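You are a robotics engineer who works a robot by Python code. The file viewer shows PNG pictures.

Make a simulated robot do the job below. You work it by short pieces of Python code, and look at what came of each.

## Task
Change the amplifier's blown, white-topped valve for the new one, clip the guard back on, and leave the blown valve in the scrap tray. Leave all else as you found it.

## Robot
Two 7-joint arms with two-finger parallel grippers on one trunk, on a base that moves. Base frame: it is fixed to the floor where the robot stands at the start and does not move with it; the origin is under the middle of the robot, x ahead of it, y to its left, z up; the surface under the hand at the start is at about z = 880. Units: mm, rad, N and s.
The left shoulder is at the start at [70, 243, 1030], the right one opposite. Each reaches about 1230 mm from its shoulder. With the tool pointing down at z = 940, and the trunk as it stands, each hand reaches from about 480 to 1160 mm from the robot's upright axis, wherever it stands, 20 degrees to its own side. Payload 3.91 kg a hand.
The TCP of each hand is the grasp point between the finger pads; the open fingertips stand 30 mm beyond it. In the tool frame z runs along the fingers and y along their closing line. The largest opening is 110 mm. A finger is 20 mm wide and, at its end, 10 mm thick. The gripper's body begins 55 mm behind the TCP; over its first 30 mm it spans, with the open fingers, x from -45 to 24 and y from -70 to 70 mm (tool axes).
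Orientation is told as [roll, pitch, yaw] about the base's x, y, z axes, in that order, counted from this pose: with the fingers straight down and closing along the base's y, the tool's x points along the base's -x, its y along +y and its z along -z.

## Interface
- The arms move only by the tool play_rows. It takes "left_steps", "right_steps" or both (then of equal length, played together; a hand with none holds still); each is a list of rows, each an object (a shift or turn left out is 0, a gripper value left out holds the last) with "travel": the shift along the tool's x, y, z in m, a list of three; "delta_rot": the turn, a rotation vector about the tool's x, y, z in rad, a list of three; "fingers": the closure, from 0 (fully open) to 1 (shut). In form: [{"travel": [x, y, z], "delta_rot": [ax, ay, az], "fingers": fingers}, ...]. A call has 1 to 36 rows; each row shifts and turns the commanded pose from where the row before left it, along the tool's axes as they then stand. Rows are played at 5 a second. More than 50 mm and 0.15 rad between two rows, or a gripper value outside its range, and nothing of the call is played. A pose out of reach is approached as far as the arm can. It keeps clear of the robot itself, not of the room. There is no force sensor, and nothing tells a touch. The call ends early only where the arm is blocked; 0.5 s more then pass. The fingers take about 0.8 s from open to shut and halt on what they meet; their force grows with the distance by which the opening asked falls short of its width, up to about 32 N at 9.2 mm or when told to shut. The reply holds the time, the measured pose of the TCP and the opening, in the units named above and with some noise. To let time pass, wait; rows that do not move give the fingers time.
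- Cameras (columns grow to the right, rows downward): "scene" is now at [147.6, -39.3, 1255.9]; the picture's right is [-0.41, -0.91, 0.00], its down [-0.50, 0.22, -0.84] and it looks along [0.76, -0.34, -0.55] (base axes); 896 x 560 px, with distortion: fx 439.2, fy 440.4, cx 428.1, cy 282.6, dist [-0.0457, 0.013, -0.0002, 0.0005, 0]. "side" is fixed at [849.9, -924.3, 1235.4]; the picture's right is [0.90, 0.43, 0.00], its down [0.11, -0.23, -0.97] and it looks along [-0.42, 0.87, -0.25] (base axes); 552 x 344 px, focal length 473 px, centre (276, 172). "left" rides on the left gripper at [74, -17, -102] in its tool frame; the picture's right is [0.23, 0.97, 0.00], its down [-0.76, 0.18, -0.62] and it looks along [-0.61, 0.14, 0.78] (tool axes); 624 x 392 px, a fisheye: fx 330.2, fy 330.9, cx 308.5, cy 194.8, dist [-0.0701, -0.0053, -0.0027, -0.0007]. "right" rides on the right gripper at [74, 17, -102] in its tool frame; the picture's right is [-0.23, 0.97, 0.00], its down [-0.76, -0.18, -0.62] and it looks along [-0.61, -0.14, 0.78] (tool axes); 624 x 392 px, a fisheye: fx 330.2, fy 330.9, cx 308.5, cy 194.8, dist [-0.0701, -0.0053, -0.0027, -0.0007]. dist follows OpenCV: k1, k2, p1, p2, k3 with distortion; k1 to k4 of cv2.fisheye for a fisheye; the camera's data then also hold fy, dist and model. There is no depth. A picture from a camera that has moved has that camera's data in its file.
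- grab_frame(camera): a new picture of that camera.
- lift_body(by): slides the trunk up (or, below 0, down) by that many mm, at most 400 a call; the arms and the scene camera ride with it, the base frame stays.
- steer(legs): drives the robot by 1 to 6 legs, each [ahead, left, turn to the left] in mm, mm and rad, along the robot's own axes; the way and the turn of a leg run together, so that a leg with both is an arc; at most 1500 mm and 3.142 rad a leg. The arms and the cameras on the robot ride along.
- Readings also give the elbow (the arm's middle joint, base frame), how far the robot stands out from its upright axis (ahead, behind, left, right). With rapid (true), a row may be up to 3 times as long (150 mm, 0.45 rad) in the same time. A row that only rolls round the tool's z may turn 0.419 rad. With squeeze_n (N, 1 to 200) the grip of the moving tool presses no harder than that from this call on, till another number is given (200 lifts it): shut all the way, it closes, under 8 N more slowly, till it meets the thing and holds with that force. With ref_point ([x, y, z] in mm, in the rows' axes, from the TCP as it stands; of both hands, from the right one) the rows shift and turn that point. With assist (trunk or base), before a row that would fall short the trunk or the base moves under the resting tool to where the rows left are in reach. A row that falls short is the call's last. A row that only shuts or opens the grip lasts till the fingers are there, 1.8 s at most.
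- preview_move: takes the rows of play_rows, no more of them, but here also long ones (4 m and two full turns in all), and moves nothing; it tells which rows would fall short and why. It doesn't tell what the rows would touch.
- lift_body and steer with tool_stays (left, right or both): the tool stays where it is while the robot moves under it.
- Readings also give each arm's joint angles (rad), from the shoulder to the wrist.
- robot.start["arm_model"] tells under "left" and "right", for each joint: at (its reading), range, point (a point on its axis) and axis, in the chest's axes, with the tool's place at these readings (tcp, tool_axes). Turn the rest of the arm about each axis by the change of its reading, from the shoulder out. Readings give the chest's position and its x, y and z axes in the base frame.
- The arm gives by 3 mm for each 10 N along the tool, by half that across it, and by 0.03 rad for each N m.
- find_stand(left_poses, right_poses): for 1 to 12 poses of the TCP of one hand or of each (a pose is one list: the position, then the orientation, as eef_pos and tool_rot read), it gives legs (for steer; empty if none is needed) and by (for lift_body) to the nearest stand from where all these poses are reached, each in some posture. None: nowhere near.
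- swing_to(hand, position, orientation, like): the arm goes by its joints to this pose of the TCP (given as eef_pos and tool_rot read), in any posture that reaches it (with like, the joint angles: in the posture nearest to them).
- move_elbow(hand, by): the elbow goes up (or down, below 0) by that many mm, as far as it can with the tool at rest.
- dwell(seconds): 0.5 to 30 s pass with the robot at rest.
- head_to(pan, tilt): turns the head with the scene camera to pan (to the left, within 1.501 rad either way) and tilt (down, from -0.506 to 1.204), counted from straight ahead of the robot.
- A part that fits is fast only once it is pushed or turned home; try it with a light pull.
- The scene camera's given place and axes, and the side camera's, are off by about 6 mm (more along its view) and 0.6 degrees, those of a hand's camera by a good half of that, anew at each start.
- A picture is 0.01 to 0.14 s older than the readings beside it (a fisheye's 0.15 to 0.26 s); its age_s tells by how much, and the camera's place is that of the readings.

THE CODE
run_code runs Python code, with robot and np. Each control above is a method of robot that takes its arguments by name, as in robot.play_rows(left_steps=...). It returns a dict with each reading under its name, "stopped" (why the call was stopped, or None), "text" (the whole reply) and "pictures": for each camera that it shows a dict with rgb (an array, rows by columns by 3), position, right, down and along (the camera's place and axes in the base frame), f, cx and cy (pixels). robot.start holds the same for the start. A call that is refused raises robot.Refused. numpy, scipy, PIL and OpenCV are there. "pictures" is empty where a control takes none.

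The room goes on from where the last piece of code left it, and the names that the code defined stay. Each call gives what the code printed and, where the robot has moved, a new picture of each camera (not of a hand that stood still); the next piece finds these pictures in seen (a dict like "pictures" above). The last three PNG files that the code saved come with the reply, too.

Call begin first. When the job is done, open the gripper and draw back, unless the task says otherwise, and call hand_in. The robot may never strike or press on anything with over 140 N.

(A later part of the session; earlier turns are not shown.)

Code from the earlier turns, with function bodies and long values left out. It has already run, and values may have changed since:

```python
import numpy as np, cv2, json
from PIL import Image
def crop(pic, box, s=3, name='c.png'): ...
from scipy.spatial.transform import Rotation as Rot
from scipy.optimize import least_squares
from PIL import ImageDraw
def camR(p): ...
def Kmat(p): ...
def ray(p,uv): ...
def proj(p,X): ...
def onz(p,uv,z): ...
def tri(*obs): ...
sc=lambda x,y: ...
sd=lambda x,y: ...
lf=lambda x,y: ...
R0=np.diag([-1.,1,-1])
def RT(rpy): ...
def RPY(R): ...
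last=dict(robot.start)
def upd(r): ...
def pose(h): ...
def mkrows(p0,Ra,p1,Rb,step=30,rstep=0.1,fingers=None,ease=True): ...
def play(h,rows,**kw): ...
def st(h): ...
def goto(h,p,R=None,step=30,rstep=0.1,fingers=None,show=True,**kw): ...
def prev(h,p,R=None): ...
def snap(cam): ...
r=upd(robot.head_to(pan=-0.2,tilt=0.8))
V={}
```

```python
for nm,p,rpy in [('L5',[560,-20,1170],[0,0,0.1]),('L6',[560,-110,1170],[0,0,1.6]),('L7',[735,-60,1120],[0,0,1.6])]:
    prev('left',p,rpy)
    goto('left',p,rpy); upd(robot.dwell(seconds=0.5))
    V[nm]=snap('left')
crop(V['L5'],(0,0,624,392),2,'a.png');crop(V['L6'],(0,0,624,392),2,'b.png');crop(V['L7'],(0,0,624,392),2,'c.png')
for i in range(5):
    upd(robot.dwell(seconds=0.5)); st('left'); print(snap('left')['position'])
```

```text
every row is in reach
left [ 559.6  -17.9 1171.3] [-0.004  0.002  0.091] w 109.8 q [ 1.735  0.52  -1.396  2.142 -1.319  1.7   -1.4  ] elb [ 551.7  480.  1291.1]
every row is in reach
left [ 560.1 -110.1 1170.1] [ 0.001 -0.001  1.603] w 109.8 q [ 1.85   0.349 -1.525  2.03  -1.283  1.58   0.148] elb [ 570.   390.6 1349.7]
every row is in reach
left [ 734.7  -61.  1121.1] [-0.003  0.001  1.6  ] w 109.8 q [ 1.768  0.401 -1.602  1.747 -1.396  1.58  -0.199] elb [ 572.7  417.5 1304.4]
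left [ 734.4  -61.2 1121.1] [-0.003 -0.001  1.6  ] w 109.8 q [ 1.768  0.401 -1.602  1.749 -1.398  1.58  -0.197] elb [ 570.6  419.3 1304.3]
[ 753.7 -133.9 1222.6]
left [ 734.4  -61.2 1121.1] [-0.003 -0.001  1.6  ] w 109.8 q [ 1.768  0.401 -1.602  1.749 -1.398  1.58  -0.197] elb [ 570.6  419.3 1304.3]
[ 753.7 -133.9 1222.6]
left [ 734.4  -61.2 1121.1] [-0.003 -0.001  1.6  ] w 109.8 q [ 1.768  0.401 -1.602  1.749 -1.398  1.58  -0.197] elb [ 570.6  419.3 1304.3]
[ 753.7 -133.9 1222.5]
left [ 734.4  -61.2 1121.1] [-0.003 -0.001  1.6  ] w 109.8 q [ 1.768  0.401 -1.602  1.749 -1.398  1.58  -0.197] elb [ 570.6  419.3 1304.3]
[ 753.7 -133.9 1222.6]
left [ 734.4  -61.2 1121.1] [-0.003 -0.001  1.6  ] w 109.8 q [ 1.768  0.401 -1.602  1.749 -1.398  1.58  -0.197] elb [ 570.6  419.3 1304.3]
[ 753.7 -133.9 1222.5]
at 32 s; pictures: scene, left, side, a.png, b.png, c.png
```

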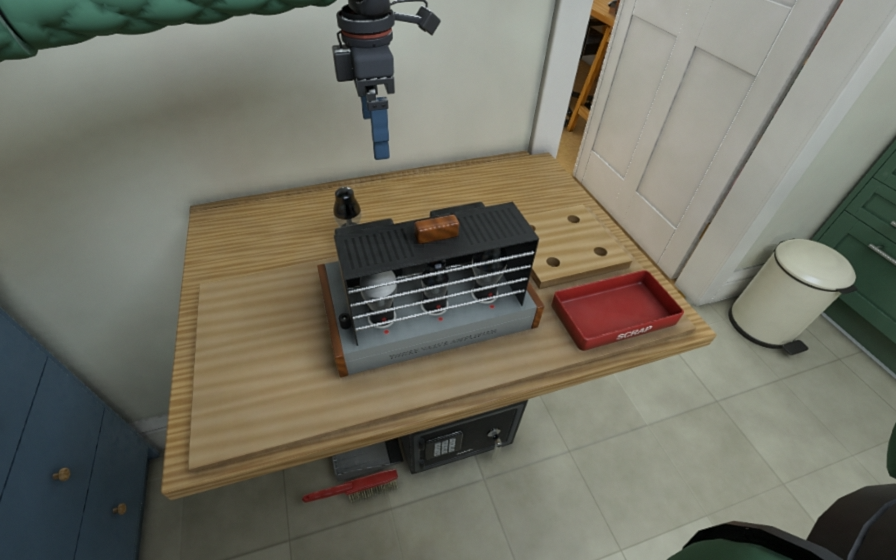

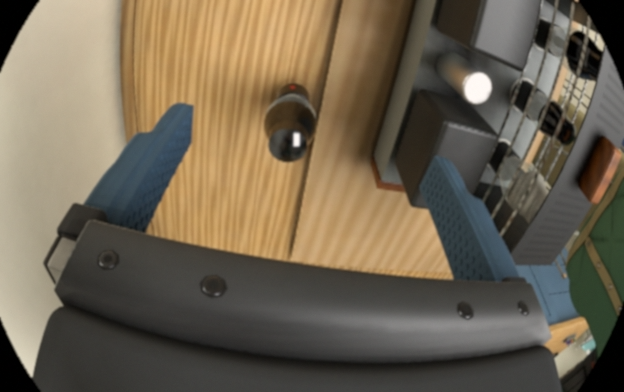

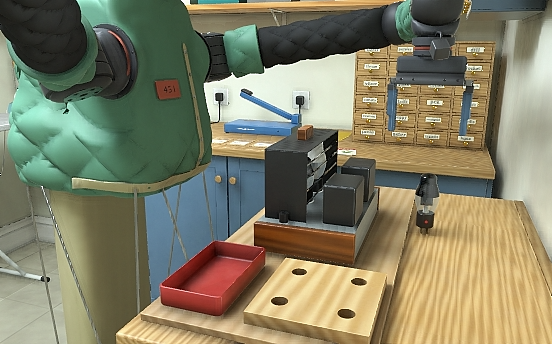

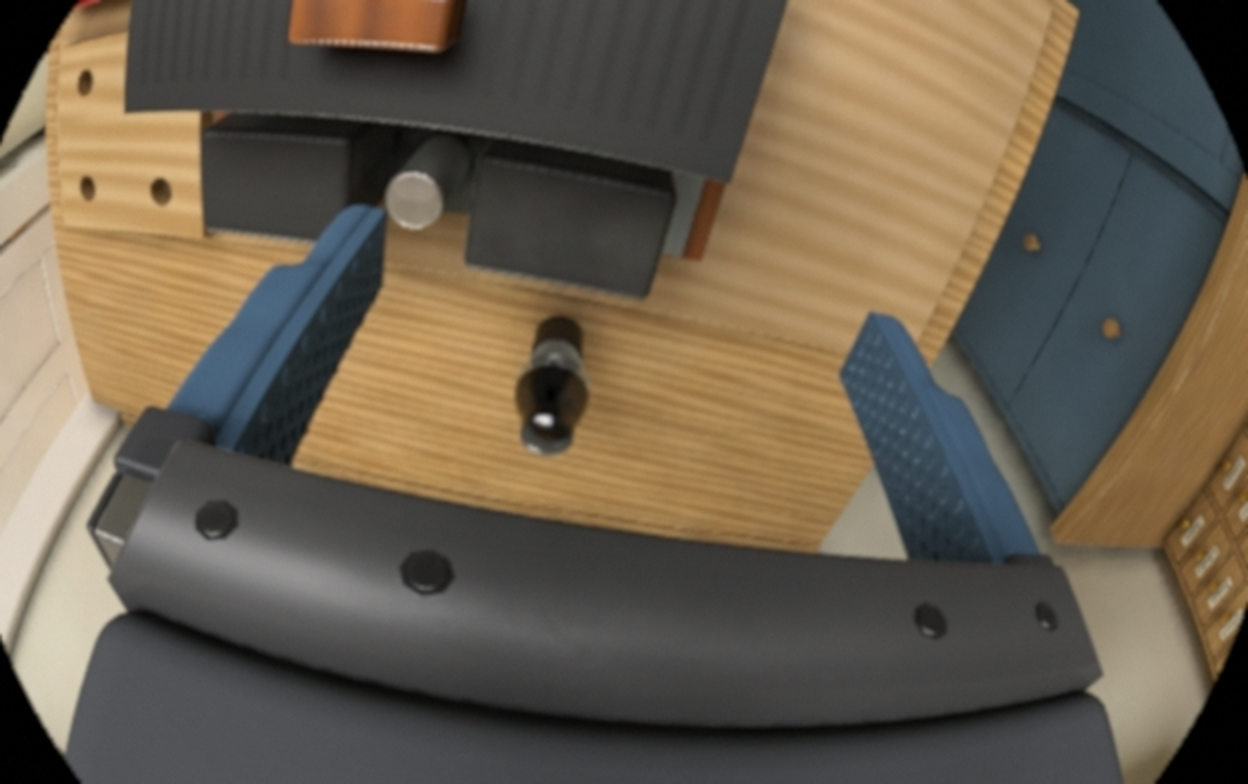

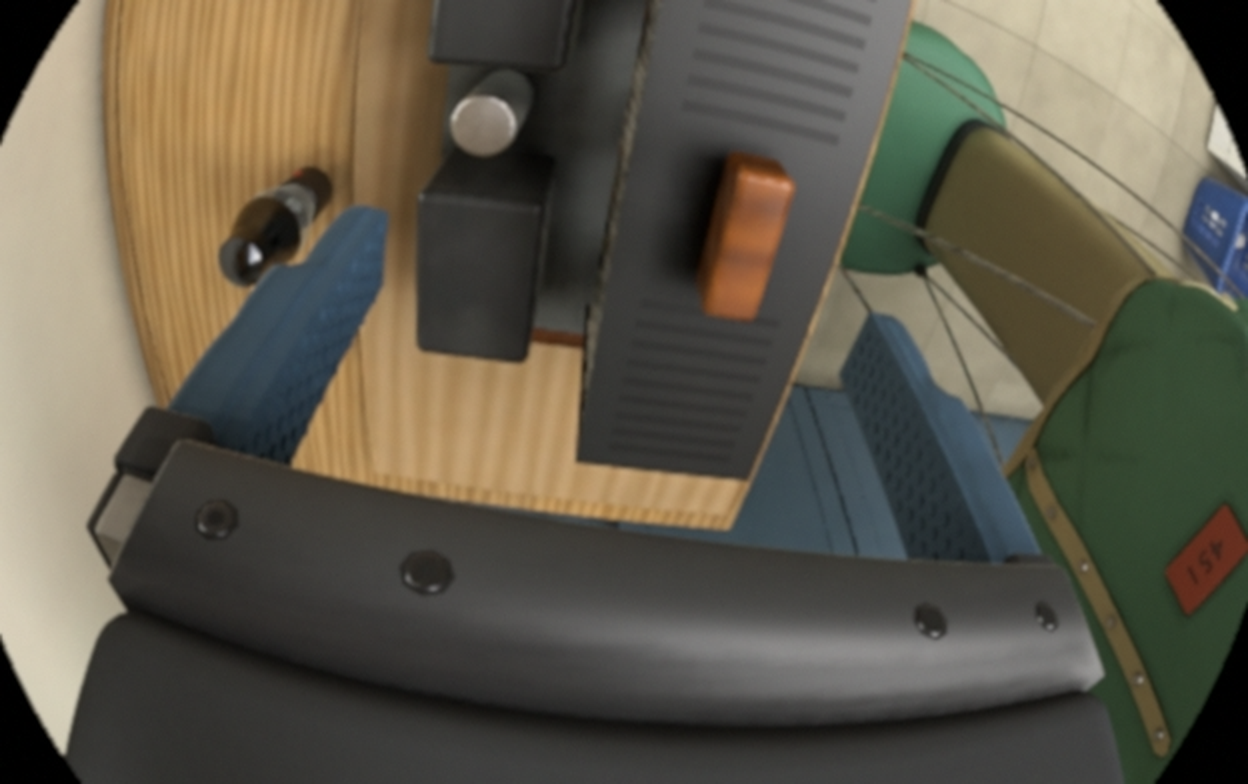

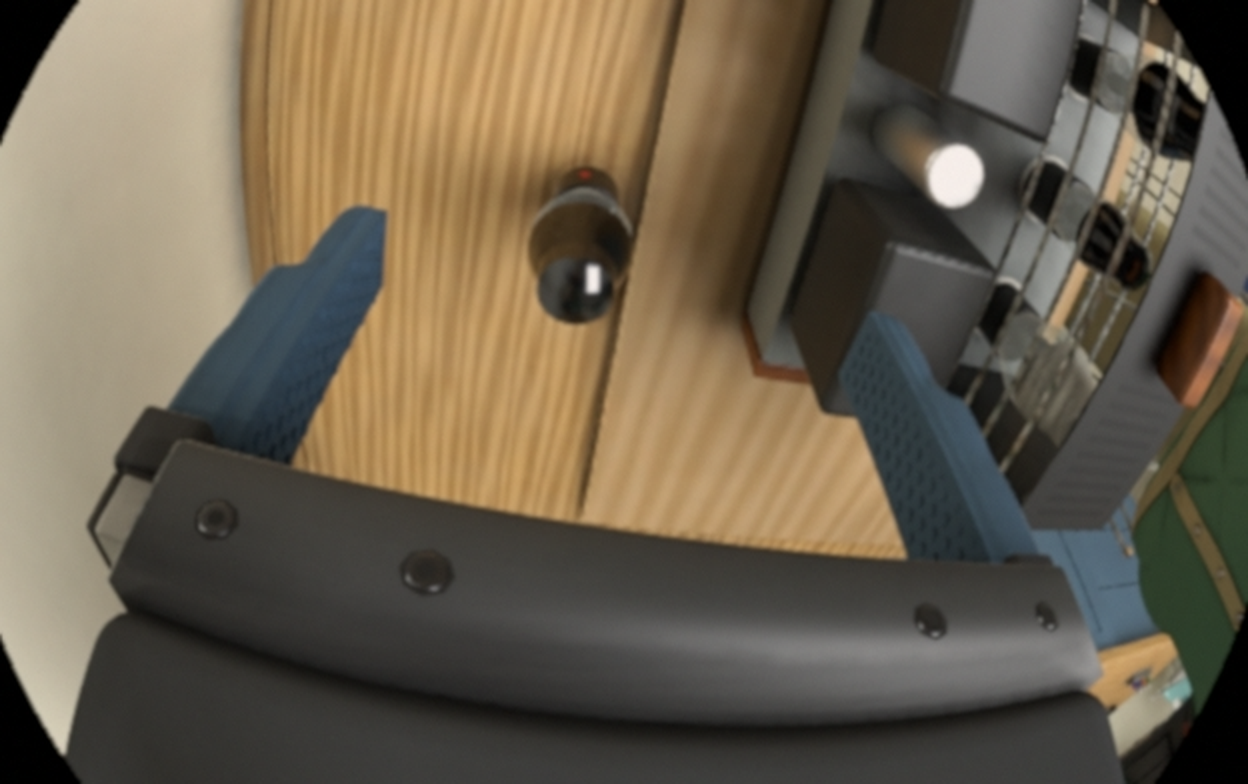

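```python
goto('left',[650,230,1200],[0,0,1.0])
for nm,p,rpy in [('R1',[520,-200,1200],[0,0,0.1]),('R2',[530,-130,1180],[0,0,-1.47]),('R3',[600,-200,1200],[0,0,-3.0])]:
    prev('right',p,rpy)
    goto('right',p,rpy); upd(robot.dwell(seconds=0.5))
    V[nm]=snap('right')
crop(V['R1'],(0,0,624,392),2,'a.png');crop(V['R2'],(0,0,624,392),2,'b.png');crop(V['R3'],(0,0,624,392),2,'c.png')
```

```text
left [ 649.9  229.7 1200. ] [-0.005  0.     1.008] w 109.8 q [ 1.834  0.949 -1.484  2.061 -1.299  1.754 -0.99 ] elb [ 401.8  658.5 1292.7]
every row is in reach
right [ 521.  -200.8 1199.2] [-0.005  0.006  0.094] w 109.9 q [ 2.119  0.99  -1.716  2.325 -1.143  1.602 -1.916] elb [ 354.2 -674.3 1365.4]
every row is in reach
right [ 528.6 -129.2 1184.2] [ 0.006  0.    -1.463] w 109.9 q [ 2.232  0.815 -1.88   2.299 -1.126  1.424 -0.295] elb [ 388.9 -610.9 1432.4]
every row is in reach
right [ 599.2 -201.1 1198.4] [-0.007  0.004 -3.002] w 109.9 q [ 2.391  0.86  -2.121  2.168 -1.094  1.388  0.981] elb [ 340.2 -631.4 1462.4]
at 50 s; pictures: scene, right, left, side, a.png, b.png, c.png
```

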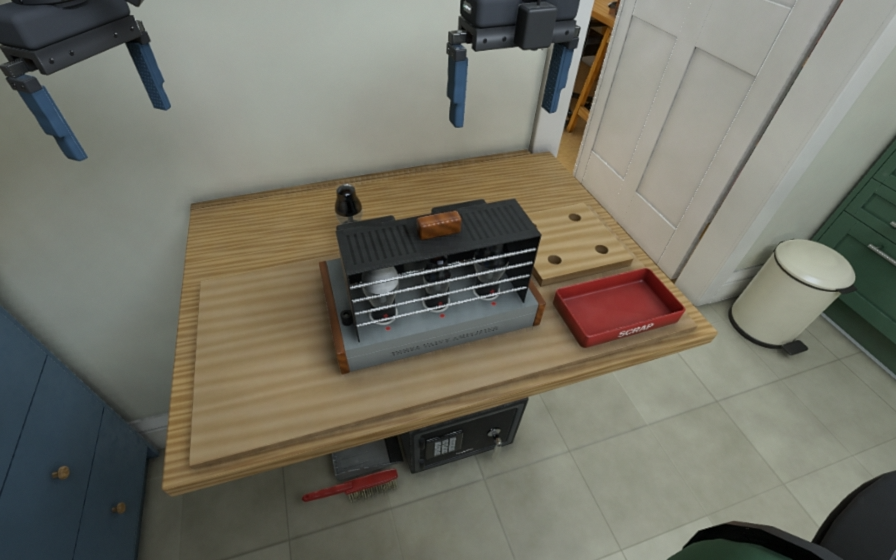

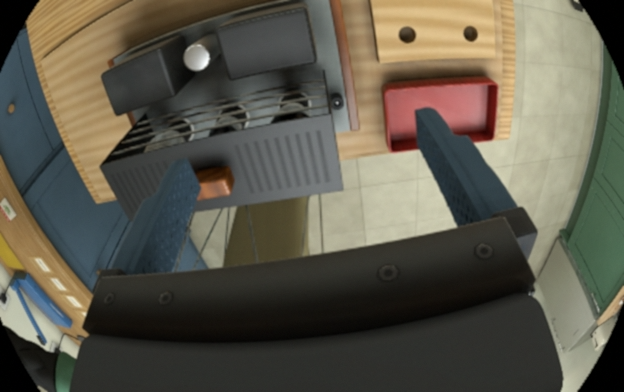

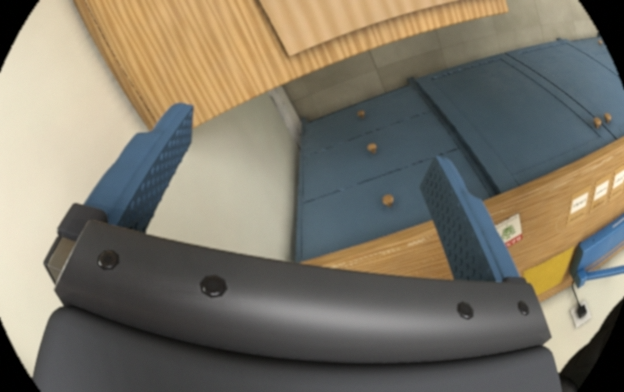

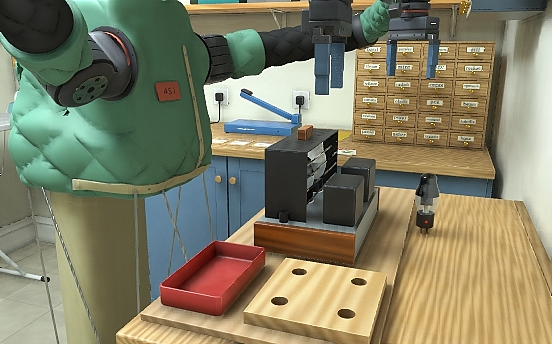

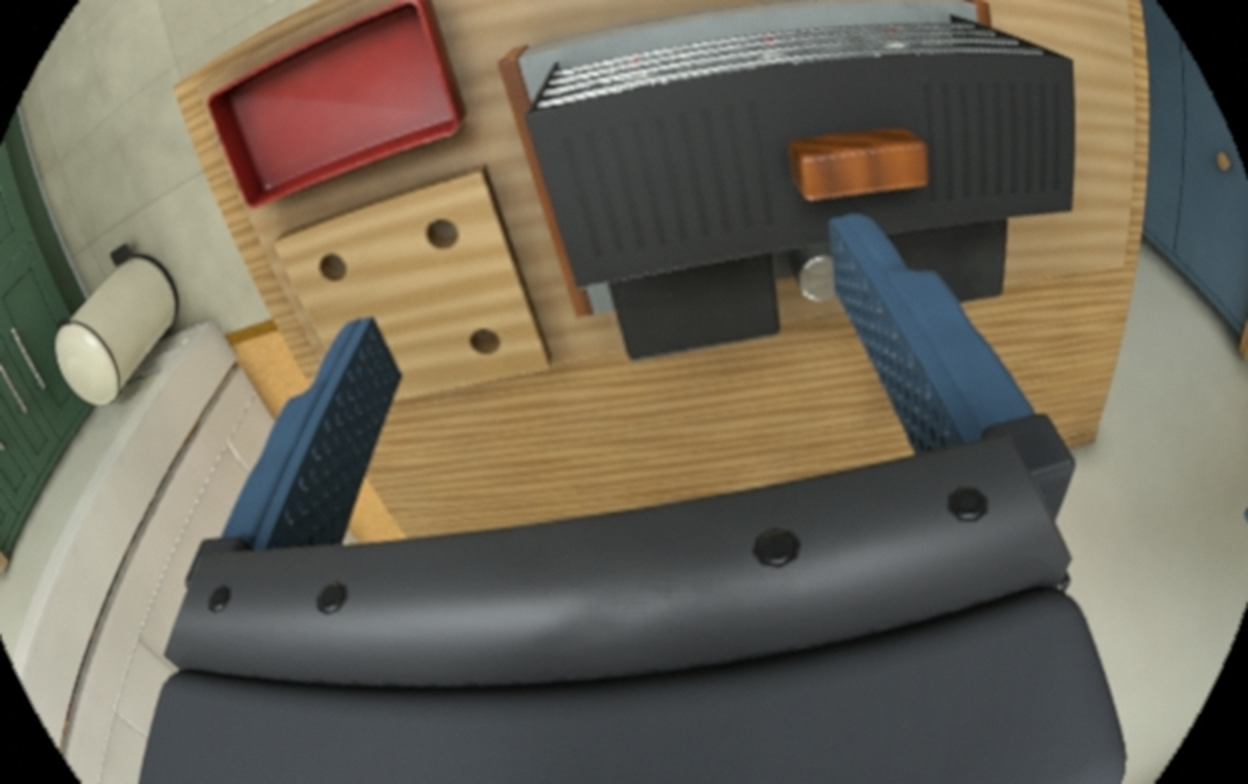

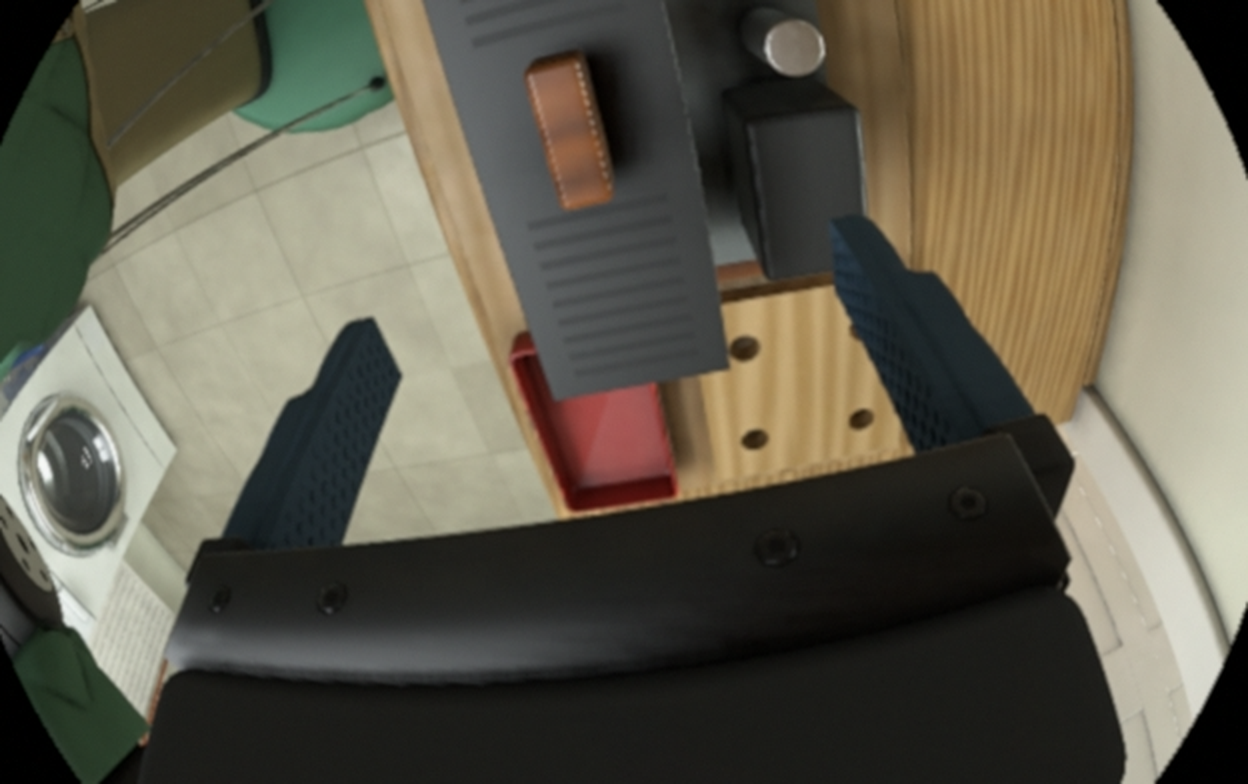

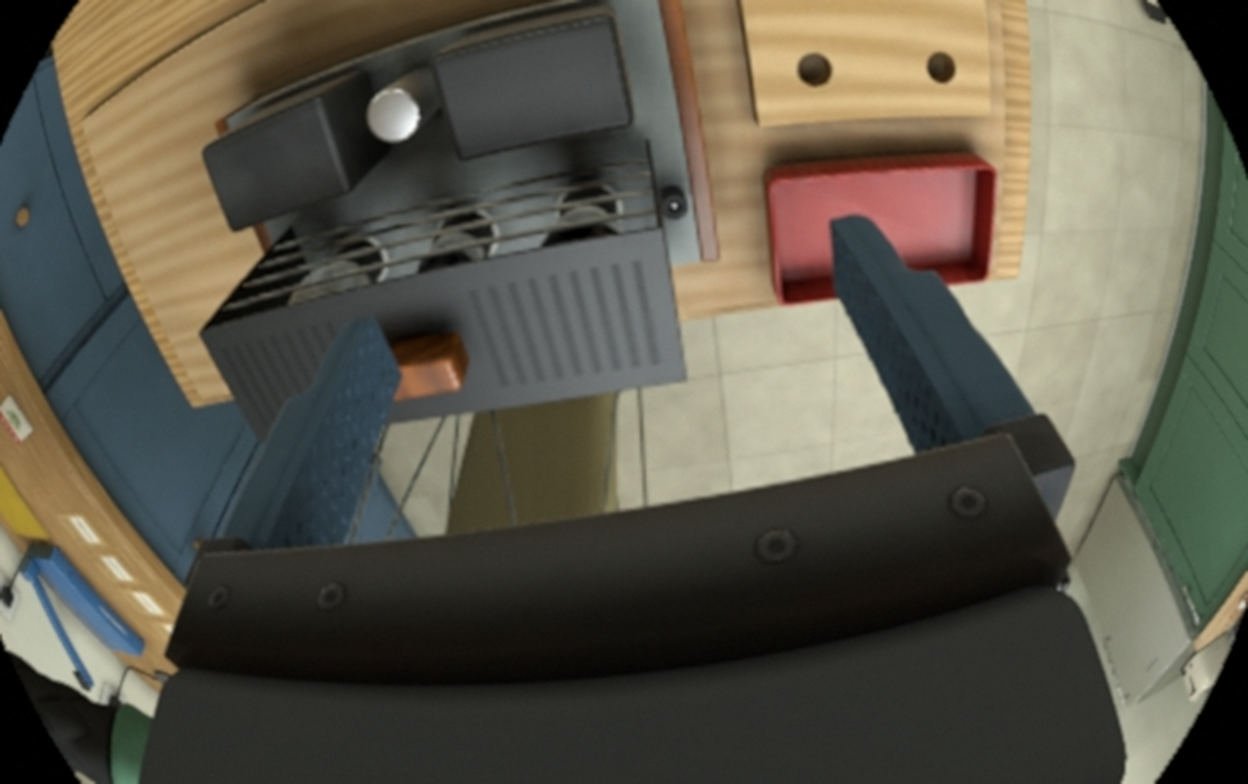

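```python
OB={
'L1':dict(gFR=(222,55),gBR=(231,218),gBL=(785,265),gFL=(829,91),cap=(505,277),hFR=(138,159),hBR=(152,260),hBL=(234,262),TFL=(1071,35)),
'L2':dict(gBR=(441,399),gBL=(977,119),cap=(738,287),hBL=(478,421),hBR=(398,464),TBL=(1168,335),TFR=(138,273)),
'L3':dict(gFR=(467,429),gBR=(645,460),cap=(833,182),hBL=(745,435),hBR=(707,514),hFR=(600,498)),
'L4':dict(gBL=(558,273),cap=(639,434)),
'L5':dict(gBR=(125,110),gBL=(731,181),cap=(414,200),hFR=(85,82),hBR=(87,188),hBL=(161,191),TFL=(1078,11)),
'L6':dict(gBL=(577,461),gFL=(749,479),cap=(483,125),TFL=(732,529)),
'L7':dict(cap=(954,176)),
'R1':dict(gFR=(528,113),gBR=(577,287),gBL=(1072,210),gFL=(1072,60),hFL=(442,233),hFR=(332,267),hBL=(485,341),TFR=(176,90),TBL=(1096,441)),
'R2':dict(gFR=(556,400),gBR=(728,368),cap=(794,47),hFL=(744,348),hFR=(755,439),hBR=(861,419)),
'R3':dict(gBR=(662,228),gFR=(686,380),gBL=(200,333),cap=(393,114),hFL=(814,69),hFR=(941,67),TFR=(1021,277),TFL=(192,407))}
OB={v:{k:(x/2-.5,y/2-.5) for k,(x,y) in d.items()} for v,d in OB.items()}
def adj(p,c):
    q=dict(p); R=camR(p); U,_,Vt=np.linalg.svd(R); R=U@Vt
    q['position']=np.array(p['position'],float)+R@c[:3]; R=R@Rot.from_rotvec(c[3:6]).as_matrix()
    q['right'],q['down'],q['along']=R[:,0],R[:,1],R[:,2]; return q
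def BA(OB,V,sp=0.4,sr=0.0015,spx=0.5,verbose=True):
    names=sorted({k for d in OB.values() for k in d}); views=list(OB)
    X0=np.array([tri(*[(V[v],OB[v][n]) for v in views if n in OB[v]])[0] for n in names])
    cams=sorted({V[v]['cam'] for v in views})
    def unpack(x):
        C={c:x[6*i:6*i+6] for i,c in enumerate(cams)}; o=6*len(cams)
        E={v:x[o+6*i:o+6*i+6] for i,v in enumerate(views)}; o+=6*len(views)
        return C,E,dict(zip(names,x[o:].reshape(-1,3)))
    def res(x,det=False):
        C,E,X=unpack(x); r=[];d={}
        for v in views:
            q=adj(adj(V[v],C[V[v]['cam']]),E[v]); ks=list(OB[v])
            e=proj(q,np.array([X[k] for k in ks]))-np.array([OB[v][k] for k in ks]); r+=list(e.ravel()/spx); d[v]=dict(zip(ks,np.round(e,1).tolist()))
            r+=list(E[v][:3]/sp)+list(E[v][3:]/sr)
        for c in cams: s=1 if c in('left','right') else 2; r+=list(C[c][:3]/(3*s))+list(C[c][3:]/(0.006*s))
        return d if det else np.array(r)
    x0=np.r_[np.zeros(6*len(cams)+6*len(views)),X0.ravel()]
    s=least_squares(res,x0,loss='soft_l1',x_scale='jac'); C,E,X=unpack(s.x)
    if verbose:
        cov=np.linalg.inv(s.jac.T@s.jac); sg=np.sqrt(np.diag(cov))
        print('cost',s.cost,len(s.fun),len(s.x))
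        for i,c in enumerate(cams): print(c,C[c][:3],C[c][3:]*1000,'sig',sg[6*i:6*i+3],sg[6*i+3:6*i+6]*1000)
        for v,d in res(s.x,True).items(): print(v,E[v][:3],E[v][3:]*1000,d)
        for k in X: print(k,X[k])
    return C,E,X
CAL,E,X=BA(OB,V)
def cal(p): return adj(p,CAL[p['cam']])
for v,hand in (('L1','left'),('R1','right')):
    p=V[v]; q=cal(p)
    for t in [(10,-55,30),(-10,-55,30),(10,55,30),(-10,55,30)]:
        W=p['tp']+p['tR']@np.array(t); print(v,t,(proj(p,W)+.5)*2,(proj(q,W)+.5)*2)
```

```text
cost 30.66731434670709 190 108
left [-3.516 -0.545  5.558] [-0.658  3.456 -0.51 ] sig [0.595 1.989 2.591] [2.409 2.239 2.215]
right [ 3.594  0.682 -4.142] [0.125 5.832 1.693] sig [0.652 1.996 2.627] [2.569 2.306 2.337]
L1 [ 0.145 -0.254 -0.25 ] [ 1.898  0.306 -0.377] {'gFR': [-0.2, -0.6], 'gBR': [0.1, -0.0], 'gBL': [0.2, 0.4], 'gFL': [-0.1, -0.2], 'cap': [0.5, 0.1], 'hFR': [-0.3, -0.1], 'hBR': [0.0, 0.0], 'hBL': [0.0, -0.1], 'TFL': [-0.1, -0.6]}
L2 [-0.049 -0.002 -0.06 ] [-0.352  0.256 -2.008] {'gBR': [-0.5, 0.1], 'gBL': [-0.1, -0.0], 'cap': [0.5, -0.2], 'hBL': [0.3, -0.1], 'hBR': [0.0, 0.2], 'TBL': [-0.1, -0.1], 'TFR': [-0.1, 0.3]}
L3 [-0.201 -0.301  0.189] [ 1.343 -0.963  0.417] {'gFR': [0.2, -0.2], 'gBR': [-0.4, -0.3], 'cap': [-0.1, 0.3], 'hBL': [0.0, 0.2], 'hBR': [-0.2, -0.1], 'hFR': [0.2, -0.2]}
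L4 [-0.133  0.169 -0.042] [-0.887 -0.173 -0.109] {'gBL': [-0.2, -0.0], 'cap': [0.2, 0.4]}
L5 [0.053 0.564 0.349] [-1.085  0.992  0.824] {'gBR': [-0.0, 0.9], 'gBL': [-0.2, 0.2], 'cap': [0.4, -0.2], 'hFR': [0.0, -0.0], 'hBR': [0.2, -0.1], 'hBL': [-0.0, -0.2], 'TFL': [0.0, 0.2]}
L6 [0.052 0.111 0.025] [-0.887 -0.665  0.773] {'gBL': [0.4, 0.0], 'gFL': [-0.2, 0.1], 'cap': [0.2, -0.1], 'TFL': [-1.3, 0.3]}
L7 [ 0.076 -0.151 -0.103] [ 0.567  0.411 -0.168] {'cap': [0.1, -0.2]}
R1 [-0.149  0.103  0.003] [-0.299 -0.286 -1.203] {'gFR': [-0.5, 1.7], 'gBR': [0.3, -0.2], 'gBL': [-0.0, -0.3], 'gFL': [0.0, -0.0], 'hFL': [0.2, 0.0], 'hFR': [0.2, 0.1], 'hBL': [-0.1, 0.1], 'TFR': [-0.7, -0.3], 'TBL': [0.0, 0.1]}
R2 [ 0.413 -0.02  -0.1  ] [0.132 1.706 0.739] {'gFR': [-0.1, -0.2], 'gBR': [0.3, 0.1], 'cap': [0.3, 0.0], 'hFL': [0.0, -0.2], 'hFR': [-0.1, 0.1], 'hBR': [0.1, 0.1]}
R3 [-0.11  -0.069  0.051] [ 0.171 -0.635  0.39 ] {'gBR': [0.0, -0.0], 'gFR': [-0.4, 0.2], 'gBL': [-0.4, -0.5], 'cap': [0.2, 0.1], 'hFL': [0.3, 0.1], 'hFR': [0.1, -0.0], 'TFR': [-2.1, -0.3], 'TFL': [0.5, 0.2]}
TBL [918.046 306.367 883.768]
TFL [358.526 251.782 880.382]
TFR [ 437.148 -526.566  882.908]
cap [ 616.82   -97.638 1003.075]
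gBL [ 547.71    12.515 1069.867]
gBR [ 570.228 -218.821 1070.403]
gFL [ 473.879    3.792 1071.29 ]
gFR [ 496.365 -225.359 1071.523]
hBL [ 692.993 -316.478  910.025]
hBR [ 702.722 -407.349  908.774]
hFL [ 603.566 -325.367  908.755]
hFR [ 612.445 -415.3    909.247]
L1 (10, -55, 30) [389.934 207.861] [394.331 201.885]
L1 (-10, -55, 30) [385.169 283.344] [388.742 280.755]
L1 (10, 55, 30) [849.042 303.627] [868.058 303.339]
L1 (-10, 55, 30) [818.517 367.782] [835.741 369.07 ]
R1 (10, -55, 30) [386.773 315.087] [375.539 315.086]
R1 (-10, -55, 30) [417.571 378.463] [405.795 376.654]
R1 (10, 55, 30) [846.402 220.123] [822.036 220.347]
R1 (-10, 55, 30) [850.593 294.928] [827.527 293.671]
at 50 s; pictures: none, as the robot has not moved
```

```python
h2=lambda x,y:(x/2-.5,y/2-.5)
print('handle front right top',tri((cal(V['L3']),h2(578,269)),(cal(V['R2']),h2(563,210)),(cal(V['L1']),h2(413,138))))
print('handle back right top',tri((cal(V['L3']),h2(635,279)),(cal(V['R2']),h2(613,201)),(cal(V['L1']),h2(413,178))))
print('handle back left top',tri((cal(V['L6']),h2(706,316)),(cal(V['R1']),h2(928,186)),(cal(V['L1']),h2(557,187))))
print('post L',onz(cal(V['L4']),h2(497,131),962),'post R',onz(cal(V['R3']),h2(674,206),962))
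print('new valve top',tri((cal(V['L7']),h2(576,287)),(cal(V['L5']),h2(546,428)),(cal(V['L3']),h2(1078,130)),(cal(V['L1']),h2(627,457))))
YAW=0.0975
G=np.array([522.05,-107.0])
prev('right',[*G,1150],[0,0,YAW-np.pi/2])
goto('right',[*G,1180],[0,0,YAW-np.pi/2],fingers=0.55)
goto('right',[*G,1135],[0,0,YAW-np.pi/2],step=15)
upd(robot.dwell(seconds=0.5)); st('right')
V['R4']=snap('right'); crop(V['R4'],(0,0,624,392),2,'a.png')
```

```text
handle front right top (array([ 516.285, -128.946, 1100.27 ]), [1.0, 0.3, 1.2])
handle back right top (array([ 532.291, -128.49 , 1097.25 ]), [0.9, 0.6, 0.4])
handle back left top (array([ 528.028,  -81.956, 1093.529]), [0.8, 0.6, 1.1])
post L [509.24   16.932 962.   ] post R [ 534.1   -230.211  962.   ]
new valve top (array([738.971,  -4.108, 991.559]), [2.3, 2.0, 1.4, 1.1])
every row is in reach
right [ 523.4 -106.6 1180. ] [-0.008 -0.006 -1.473] w 49.5 q [ 2.217  0.764 -1.869  2.299 -1.119  1.408 -0.243] elb [ 406.9 -589.  1444.2]
right [ 520.4 -107.  1134.9] [ 0.002  0.    -1.474] w 49.5 q [ 2.171  0.764 -1.911  2.339 -1.206  1.351 -0.208] elb [ 420.5 -592.5 1422.1]
right [ 520.6 -106.9 1135. ] [ 0.002  0.    -1.474] w 49.5 q [ 2.171  0.764 -1.911  2.339 -1.206  1.351 -0.208] elb [ 420.5 -592.5 1422.1]
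at 56 s; pictures: scene, right, side, a.png
```

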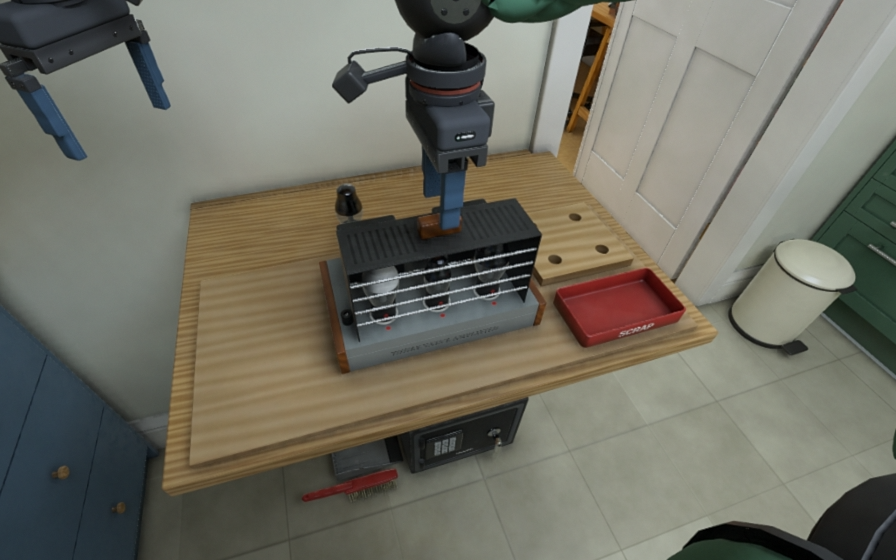

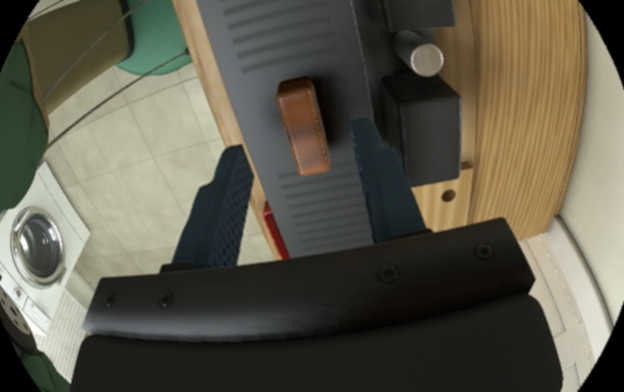

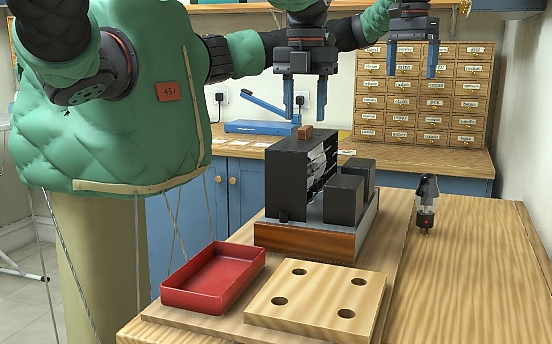

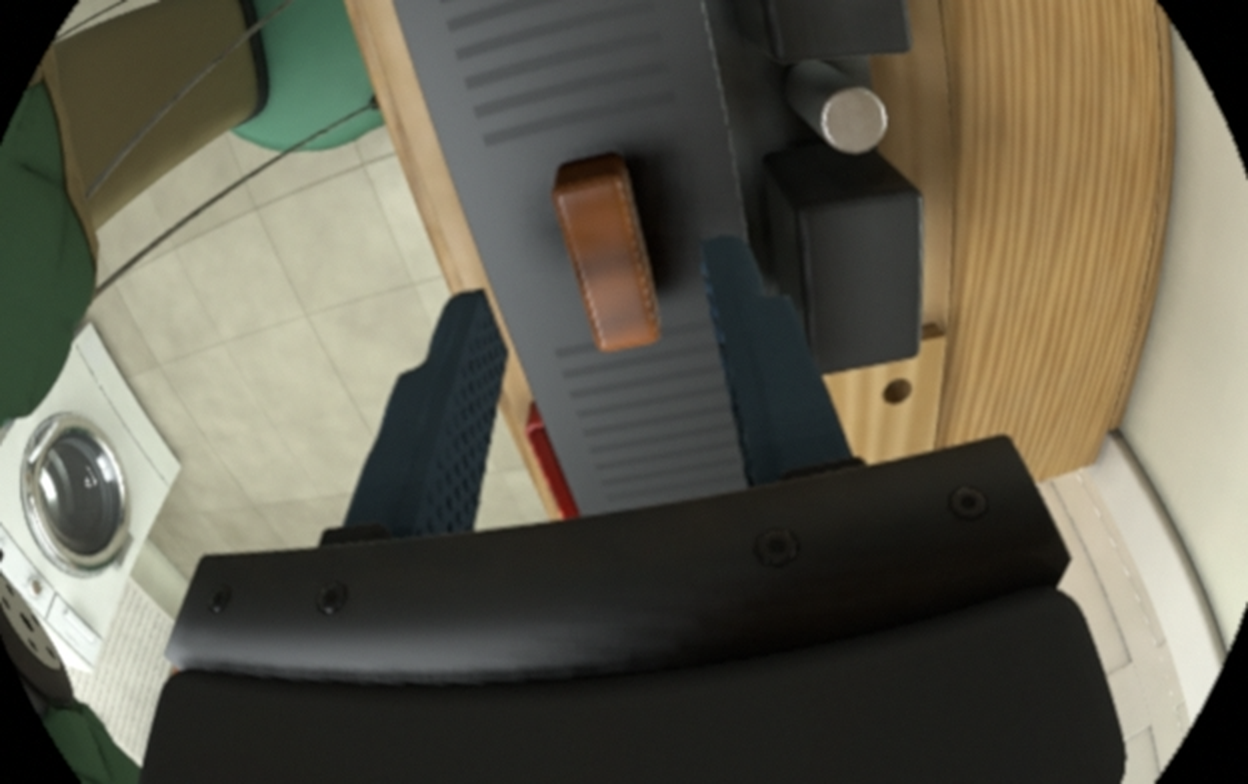

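```python
def fine(h,p,R,tol=0.4,rtol=0.003,n=4,**kw):
    Rb=RT(R) if np.ndim(R)==1 else R
    for i in range(n):
        p0,Ra=pose(h); e=np.linalg.norm(np.array(p)-p0); er=Rot.from_matrix(Ra.T@Rb).magnitude()
        if e<tol and er<rtol: break
        goto(h,p,Rb,show=False,**kw)
    st(h)
def over(p,lines=(),pts=(),box=None,s=2,name='a.png',gain=None):
    rgb=p['rgb']
    if gain: rgb=(255*(rgb/255.)**gain).astype(np.uint8)
    im=Image.fromarray(rgb); box=box or (0,0,im.width,im.height); box=tuple(int(b) for b in box)
    im=im.crop(box); im=im.resize((im.width*s,im.height*s),Image.BICUBIC); d=ImageDraw.Draw(im)
    T=lambda X:(proj(p,np.array(X,float).reshape(-1,3))+.5-np.array(box[:2]))*s
    for l in lines:
        l=np.array(l,float)
        if len(l)<12: l=np.concatenate([np.linspace(a,b,8) for a,b in zip(l[:-1],l[1:])])
        d.line([tuple(x) for x in T(l)],fill=(0,255,0),width=1)
    for x in pts:
        u,v=T(x)[0]; d.line([u-4,v,u+4,v],fill=(0,255,255)); d.line([u,v-4,u,v+4],fill=(0,255,255))
    if name: im.save(name)
    return im
def Rz(a): return Rot.from_euler('z',a).as_matrix()
def rect(c,a,b,yaw): return [np.array(c)+Rz(yaw)@np.array([sx*a,sy*b,0]) for sx,sy in[(-1,-1),(1,-1),(1,1),(-1,1),(-1,-1)]]
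def circ(c,r,R=np.eye(3),n=48): t=np.linspace(0,2*np.pi,n); return np.array(c)+np.stack([r*np.cos(t),r*np.sin(t),0*t],1)@R.T
RG=[0,0,YAW-np.pi/2]
goto('right',[*G,1105],RG,step=10); fine('right',[*G,1105],RG)
upd(robot.dwell(seconds=0.5)); V['R5']=snap('right'); V['D5']=snap('side')
over(cal(V['R5']),[rect([*G,1094],9,24,YAW),rect([*G,1070.5],9,24,YAW),rect([*G,1070.5],37,115.5,YAW)],box=(150,30,470,300),s=4)
crop(V['D5'],(250,80,360,170),8,'b.png')
```

```text
right [ 521.6 -106.7 1103.9] [ 0.004  0.    -1.474] w 49.5 q [ 2.142  0.756 -1.944  2.349 -1.26   1.318 -0.19 ] elb [ 426.4 -587.4 1413.3]
right [ 521.7 -108.8 1104.4] [ 0.    -0.001 -1.472] w 49.5 q [ 2.14   0.761 -1.943  2.351 -1.26   1.321 -0.194] elb [ 427.7 -588.7 1409.4]
at 61 s; pictures: scene, right, side, a.png, b.png
```

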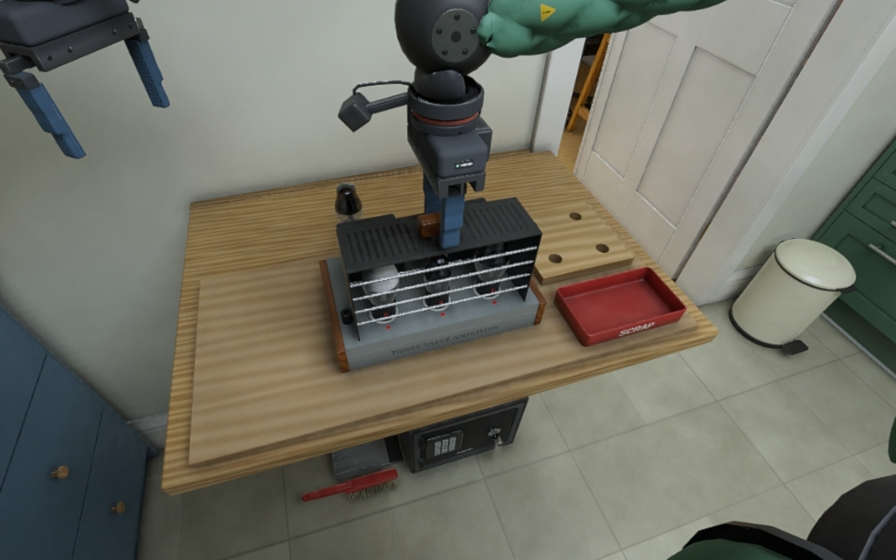

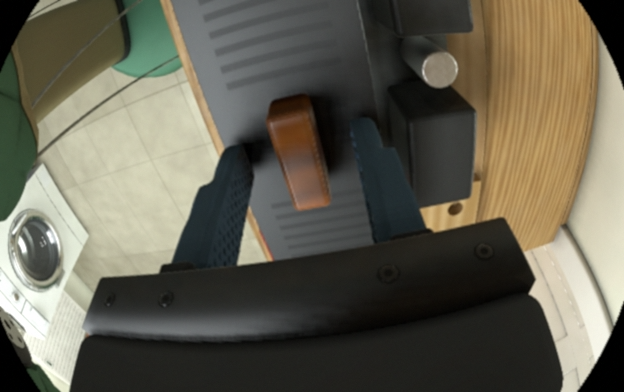

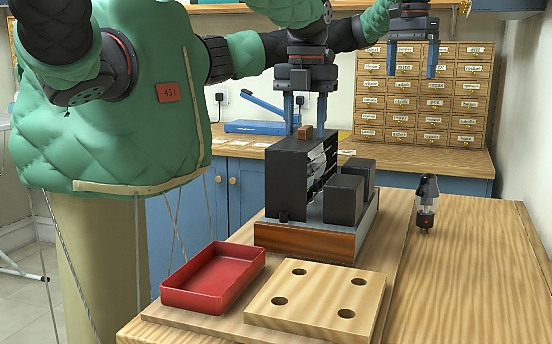

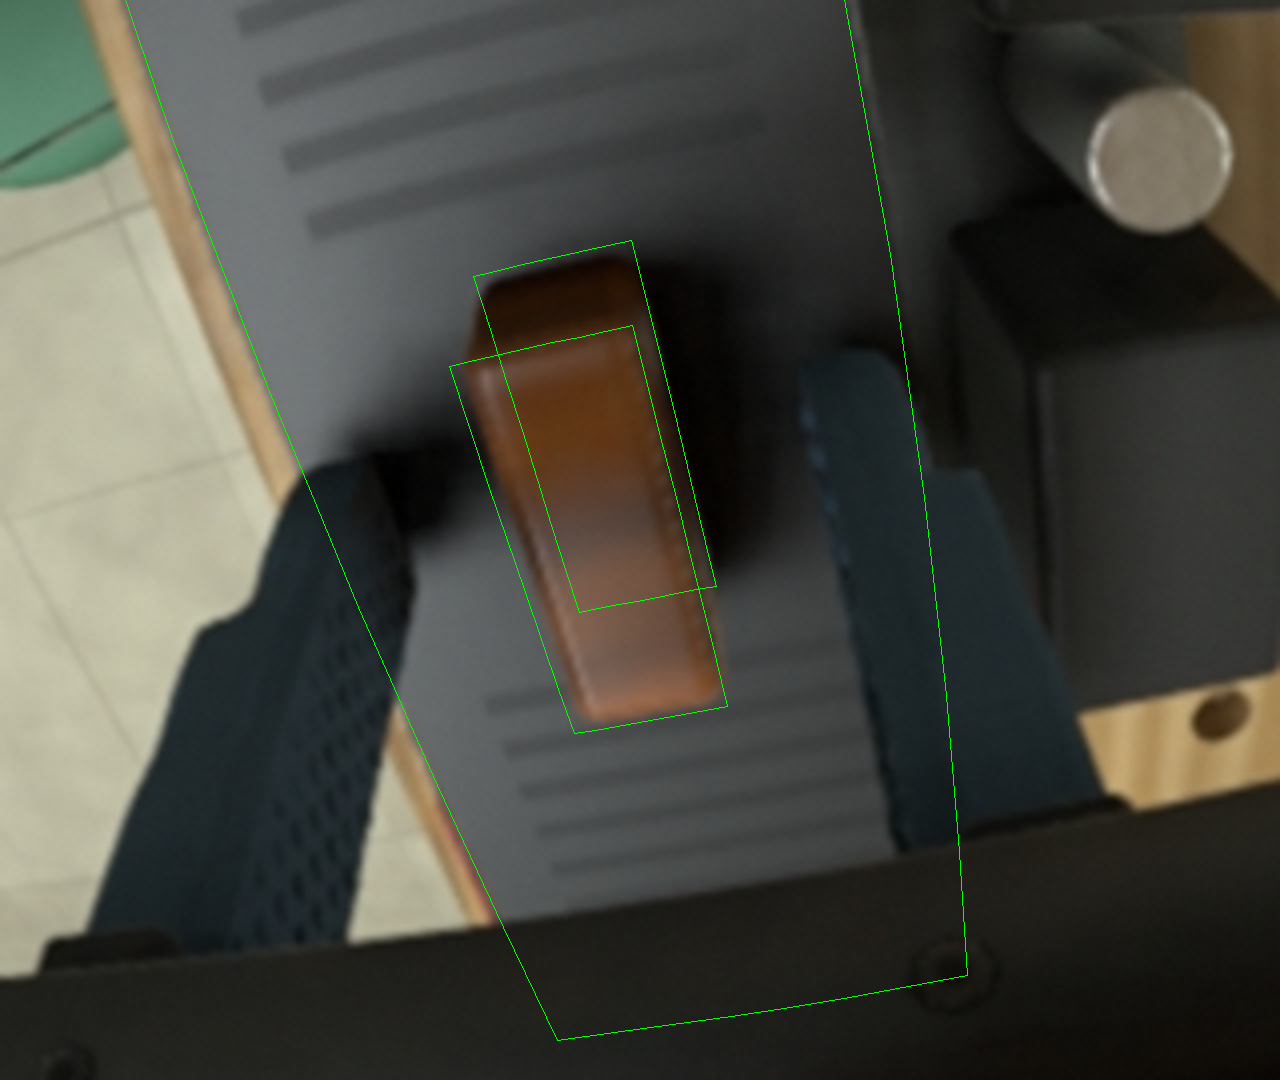

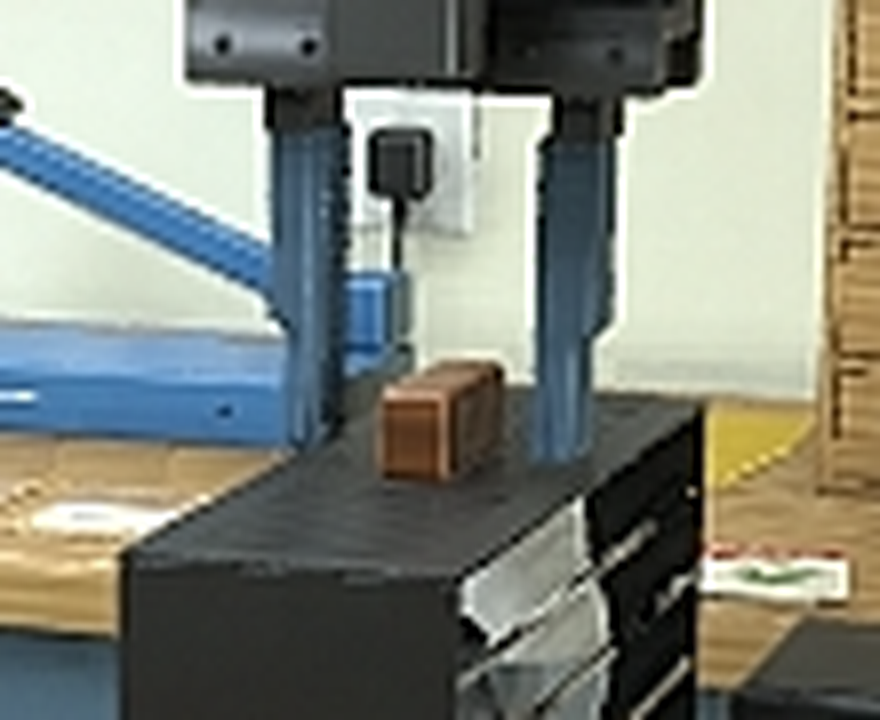

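```python
def nudge(h,d=(0,0,0),rv=(0,0,0),n=1,hold=0,fingers=None,show=True,**kw):
    p0,Ra=pose(h); d=np.array(d,float); rv=np.array(rv,float); rows=[]
    for i in range(n):
        Ri=Rot.from_rotvec(rv*i/n).as_matrix()@Ra
        row={'travel':[float(x) for x in Ri.T@d/n/1000],'delta_rot':[float(x) for x in Ri.T@rv/n]}
        if fingers is not None: row['fingers']=float(fingers)
        rows.append(row)
    rows+=[{'travel':[0,0,0]}]*hold
    r=play(h,rows,**kw)
    if show: print(d,'->',np.array(last[h+'_eef_pos']),np.array(last[h+'_tool_rot']),'w',last[h+'_gripper_width'],'t',last['clock'])
    return r
nudge('right',(0,0,0),hold=3)
for i in range(6): nudge('right',(0,0.5,0))
nudge('right',(0,0,0),hold=5)
for i in range(4): nudge('right',(0,-0.5,0))
nudge('right',(0,0,0),hold=5)
```

```text
[0. 0. 0.] -> [ 521.8 -108.6 1104.3] [ 0.    -0.001 -1.472] w 49.5 t 61.7
[0.  0.5 0. ] -> [ 521.2 -107.3 1104.4] [ 0.    -0.001 -1.472] w 49.5 t 62.3
[0.  0.5 0. ] -> [ 521.3 -107.2 1104.4] [ 0.    -0.001 -1.472] w 49.5 t 62.6
[0.  0.5 0. ] -> [ 521.8 -107.3 1106.4] [ 0.    -0.001 -1.472] w 49.5 t 63.0
[0.  0.5 0. ] -> [ 521.8 -107.2 1106.4] [ 0.    -0.001 -1.472] w 49.5 t 63.3
[0.  0.5 0. ] -> [ 521.6 -105.2 1103.8] [ 0.    -0.001 -1.472] w 49.5 t 63.7
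[0.  0.5 0. ] -> [ 521.6 -105.1 1103.8] [ 0.    -0.001 -1.472] w 49.5 t 64.0
[0. 0. 0.] -> [ 521.6 -105.1 1103.8] [ 0.    -0.001 -1.472] w 49.5 t 65.3
[ 0.  -0.5  0. ] -> [ 521.6 -105.2 1103.8] [ 0.    -0.001 -1.472] w 49.5 t 65.6
[ 0.  -0.5  0. ] -> [ 522.  -106.1 1104.6] [ 0.    -0.001 -1.472] w 49.5 t 66.1
[ 0.  -0.5  0. ] -> [ 521.9 -106.2 1104.6] [ 0.    -0.001 -1.472] w 49.5 t 66.4
[ 0.  -0.5  0. ] -> [ 522.  -106.1 1104.6] [ 0.    -0.001 -1.472] w 49.5 t 66.7
[0. 0. 0.] -> [ 522.  -106.1 1104.6] [ 0.    -0.001 -1.472] w 49.5 t 68.0
at 68 s; pictures: scene, side
```

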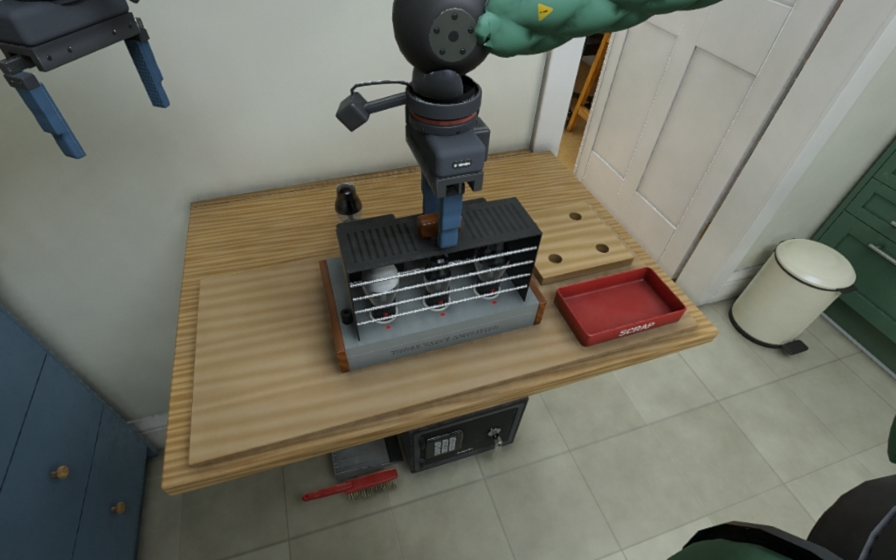

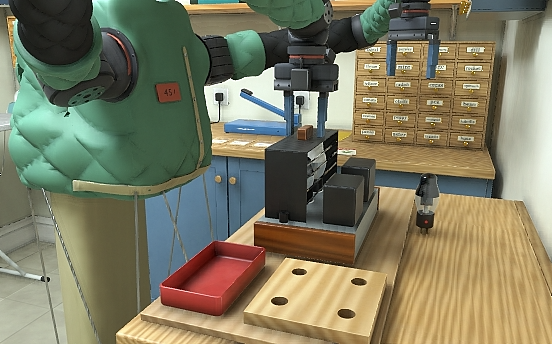

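```python
V['S_g0']=snap('scene'); V['D_g0']=snap('side')
play('right',[{'fingers':0.75}]); play('right',[{'fingers':1.0},{},{}]); st('right')
upd(robot.dwell(seconds=0.5)); st('right')
GP0=pose('right'); V['R_g0']=snap('right')
for i in range(3): nudge('right',(0,0,3),n=2,hold=1)
V['R_g1']=snap('right'); V['S_g1']=snap('scene'); V['D_g1']=snap('side')
def pair(a,b,box,s,name):
    ims=[Image.fromarray(p['rgb']).crop(box) for p in (a,b)]; ims=[i.resize((i.width*s,i.height*s),Image.BICUBIC) for i in ims]
    o=Image.new('RGB',(ims[0].width*2,ims[0].height)); o.paste(ims[0],(0,0)); o.paste(ims[1],(ims[0].width,0)); o.save(name)
pair(V['D_g0'],V['D_g1'],(240,110,390,280),5,'a.png'); pair(V['S_g0'],V['S_g1'],(310,180,560,390),3,'b.png')
```

```text
right [ 522.7 -106.6 1104.9] [-0.002 -0.003 -1.472] w 17.6 q [ 2.138  0.756 -1.941  2.347 -1.258  1.323 -0.192] elb [ 430.2 -585.9 1407.1]
right [ 522.6 -106.6 1104.9] [-0.002 -0.003 -1.472] w 17.6 q [ 2.138  0.756 -1.941  2.347 -1.258  1.323 -0.192] elb [ 430.2 -585.9 1407.1]
[0. 0. 3.] -> [ 520.6 -106.2 1107.2] [ 0.002 -0.003 -1.472] w 17.6 t 71.6
[0. 0. 3.] -> [ 521.9 -108.  1110.1] [ 0.    -0.001 -1.472] w 17.6 t 72.2
[0. 0. 3.] -> [ 521.5 -107.2 1112.9] [ 0.002 -0.003 -1.472] w 17.6 t 72.9
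at 73 s; pictures: scene, right, side, a.png, b.png
```

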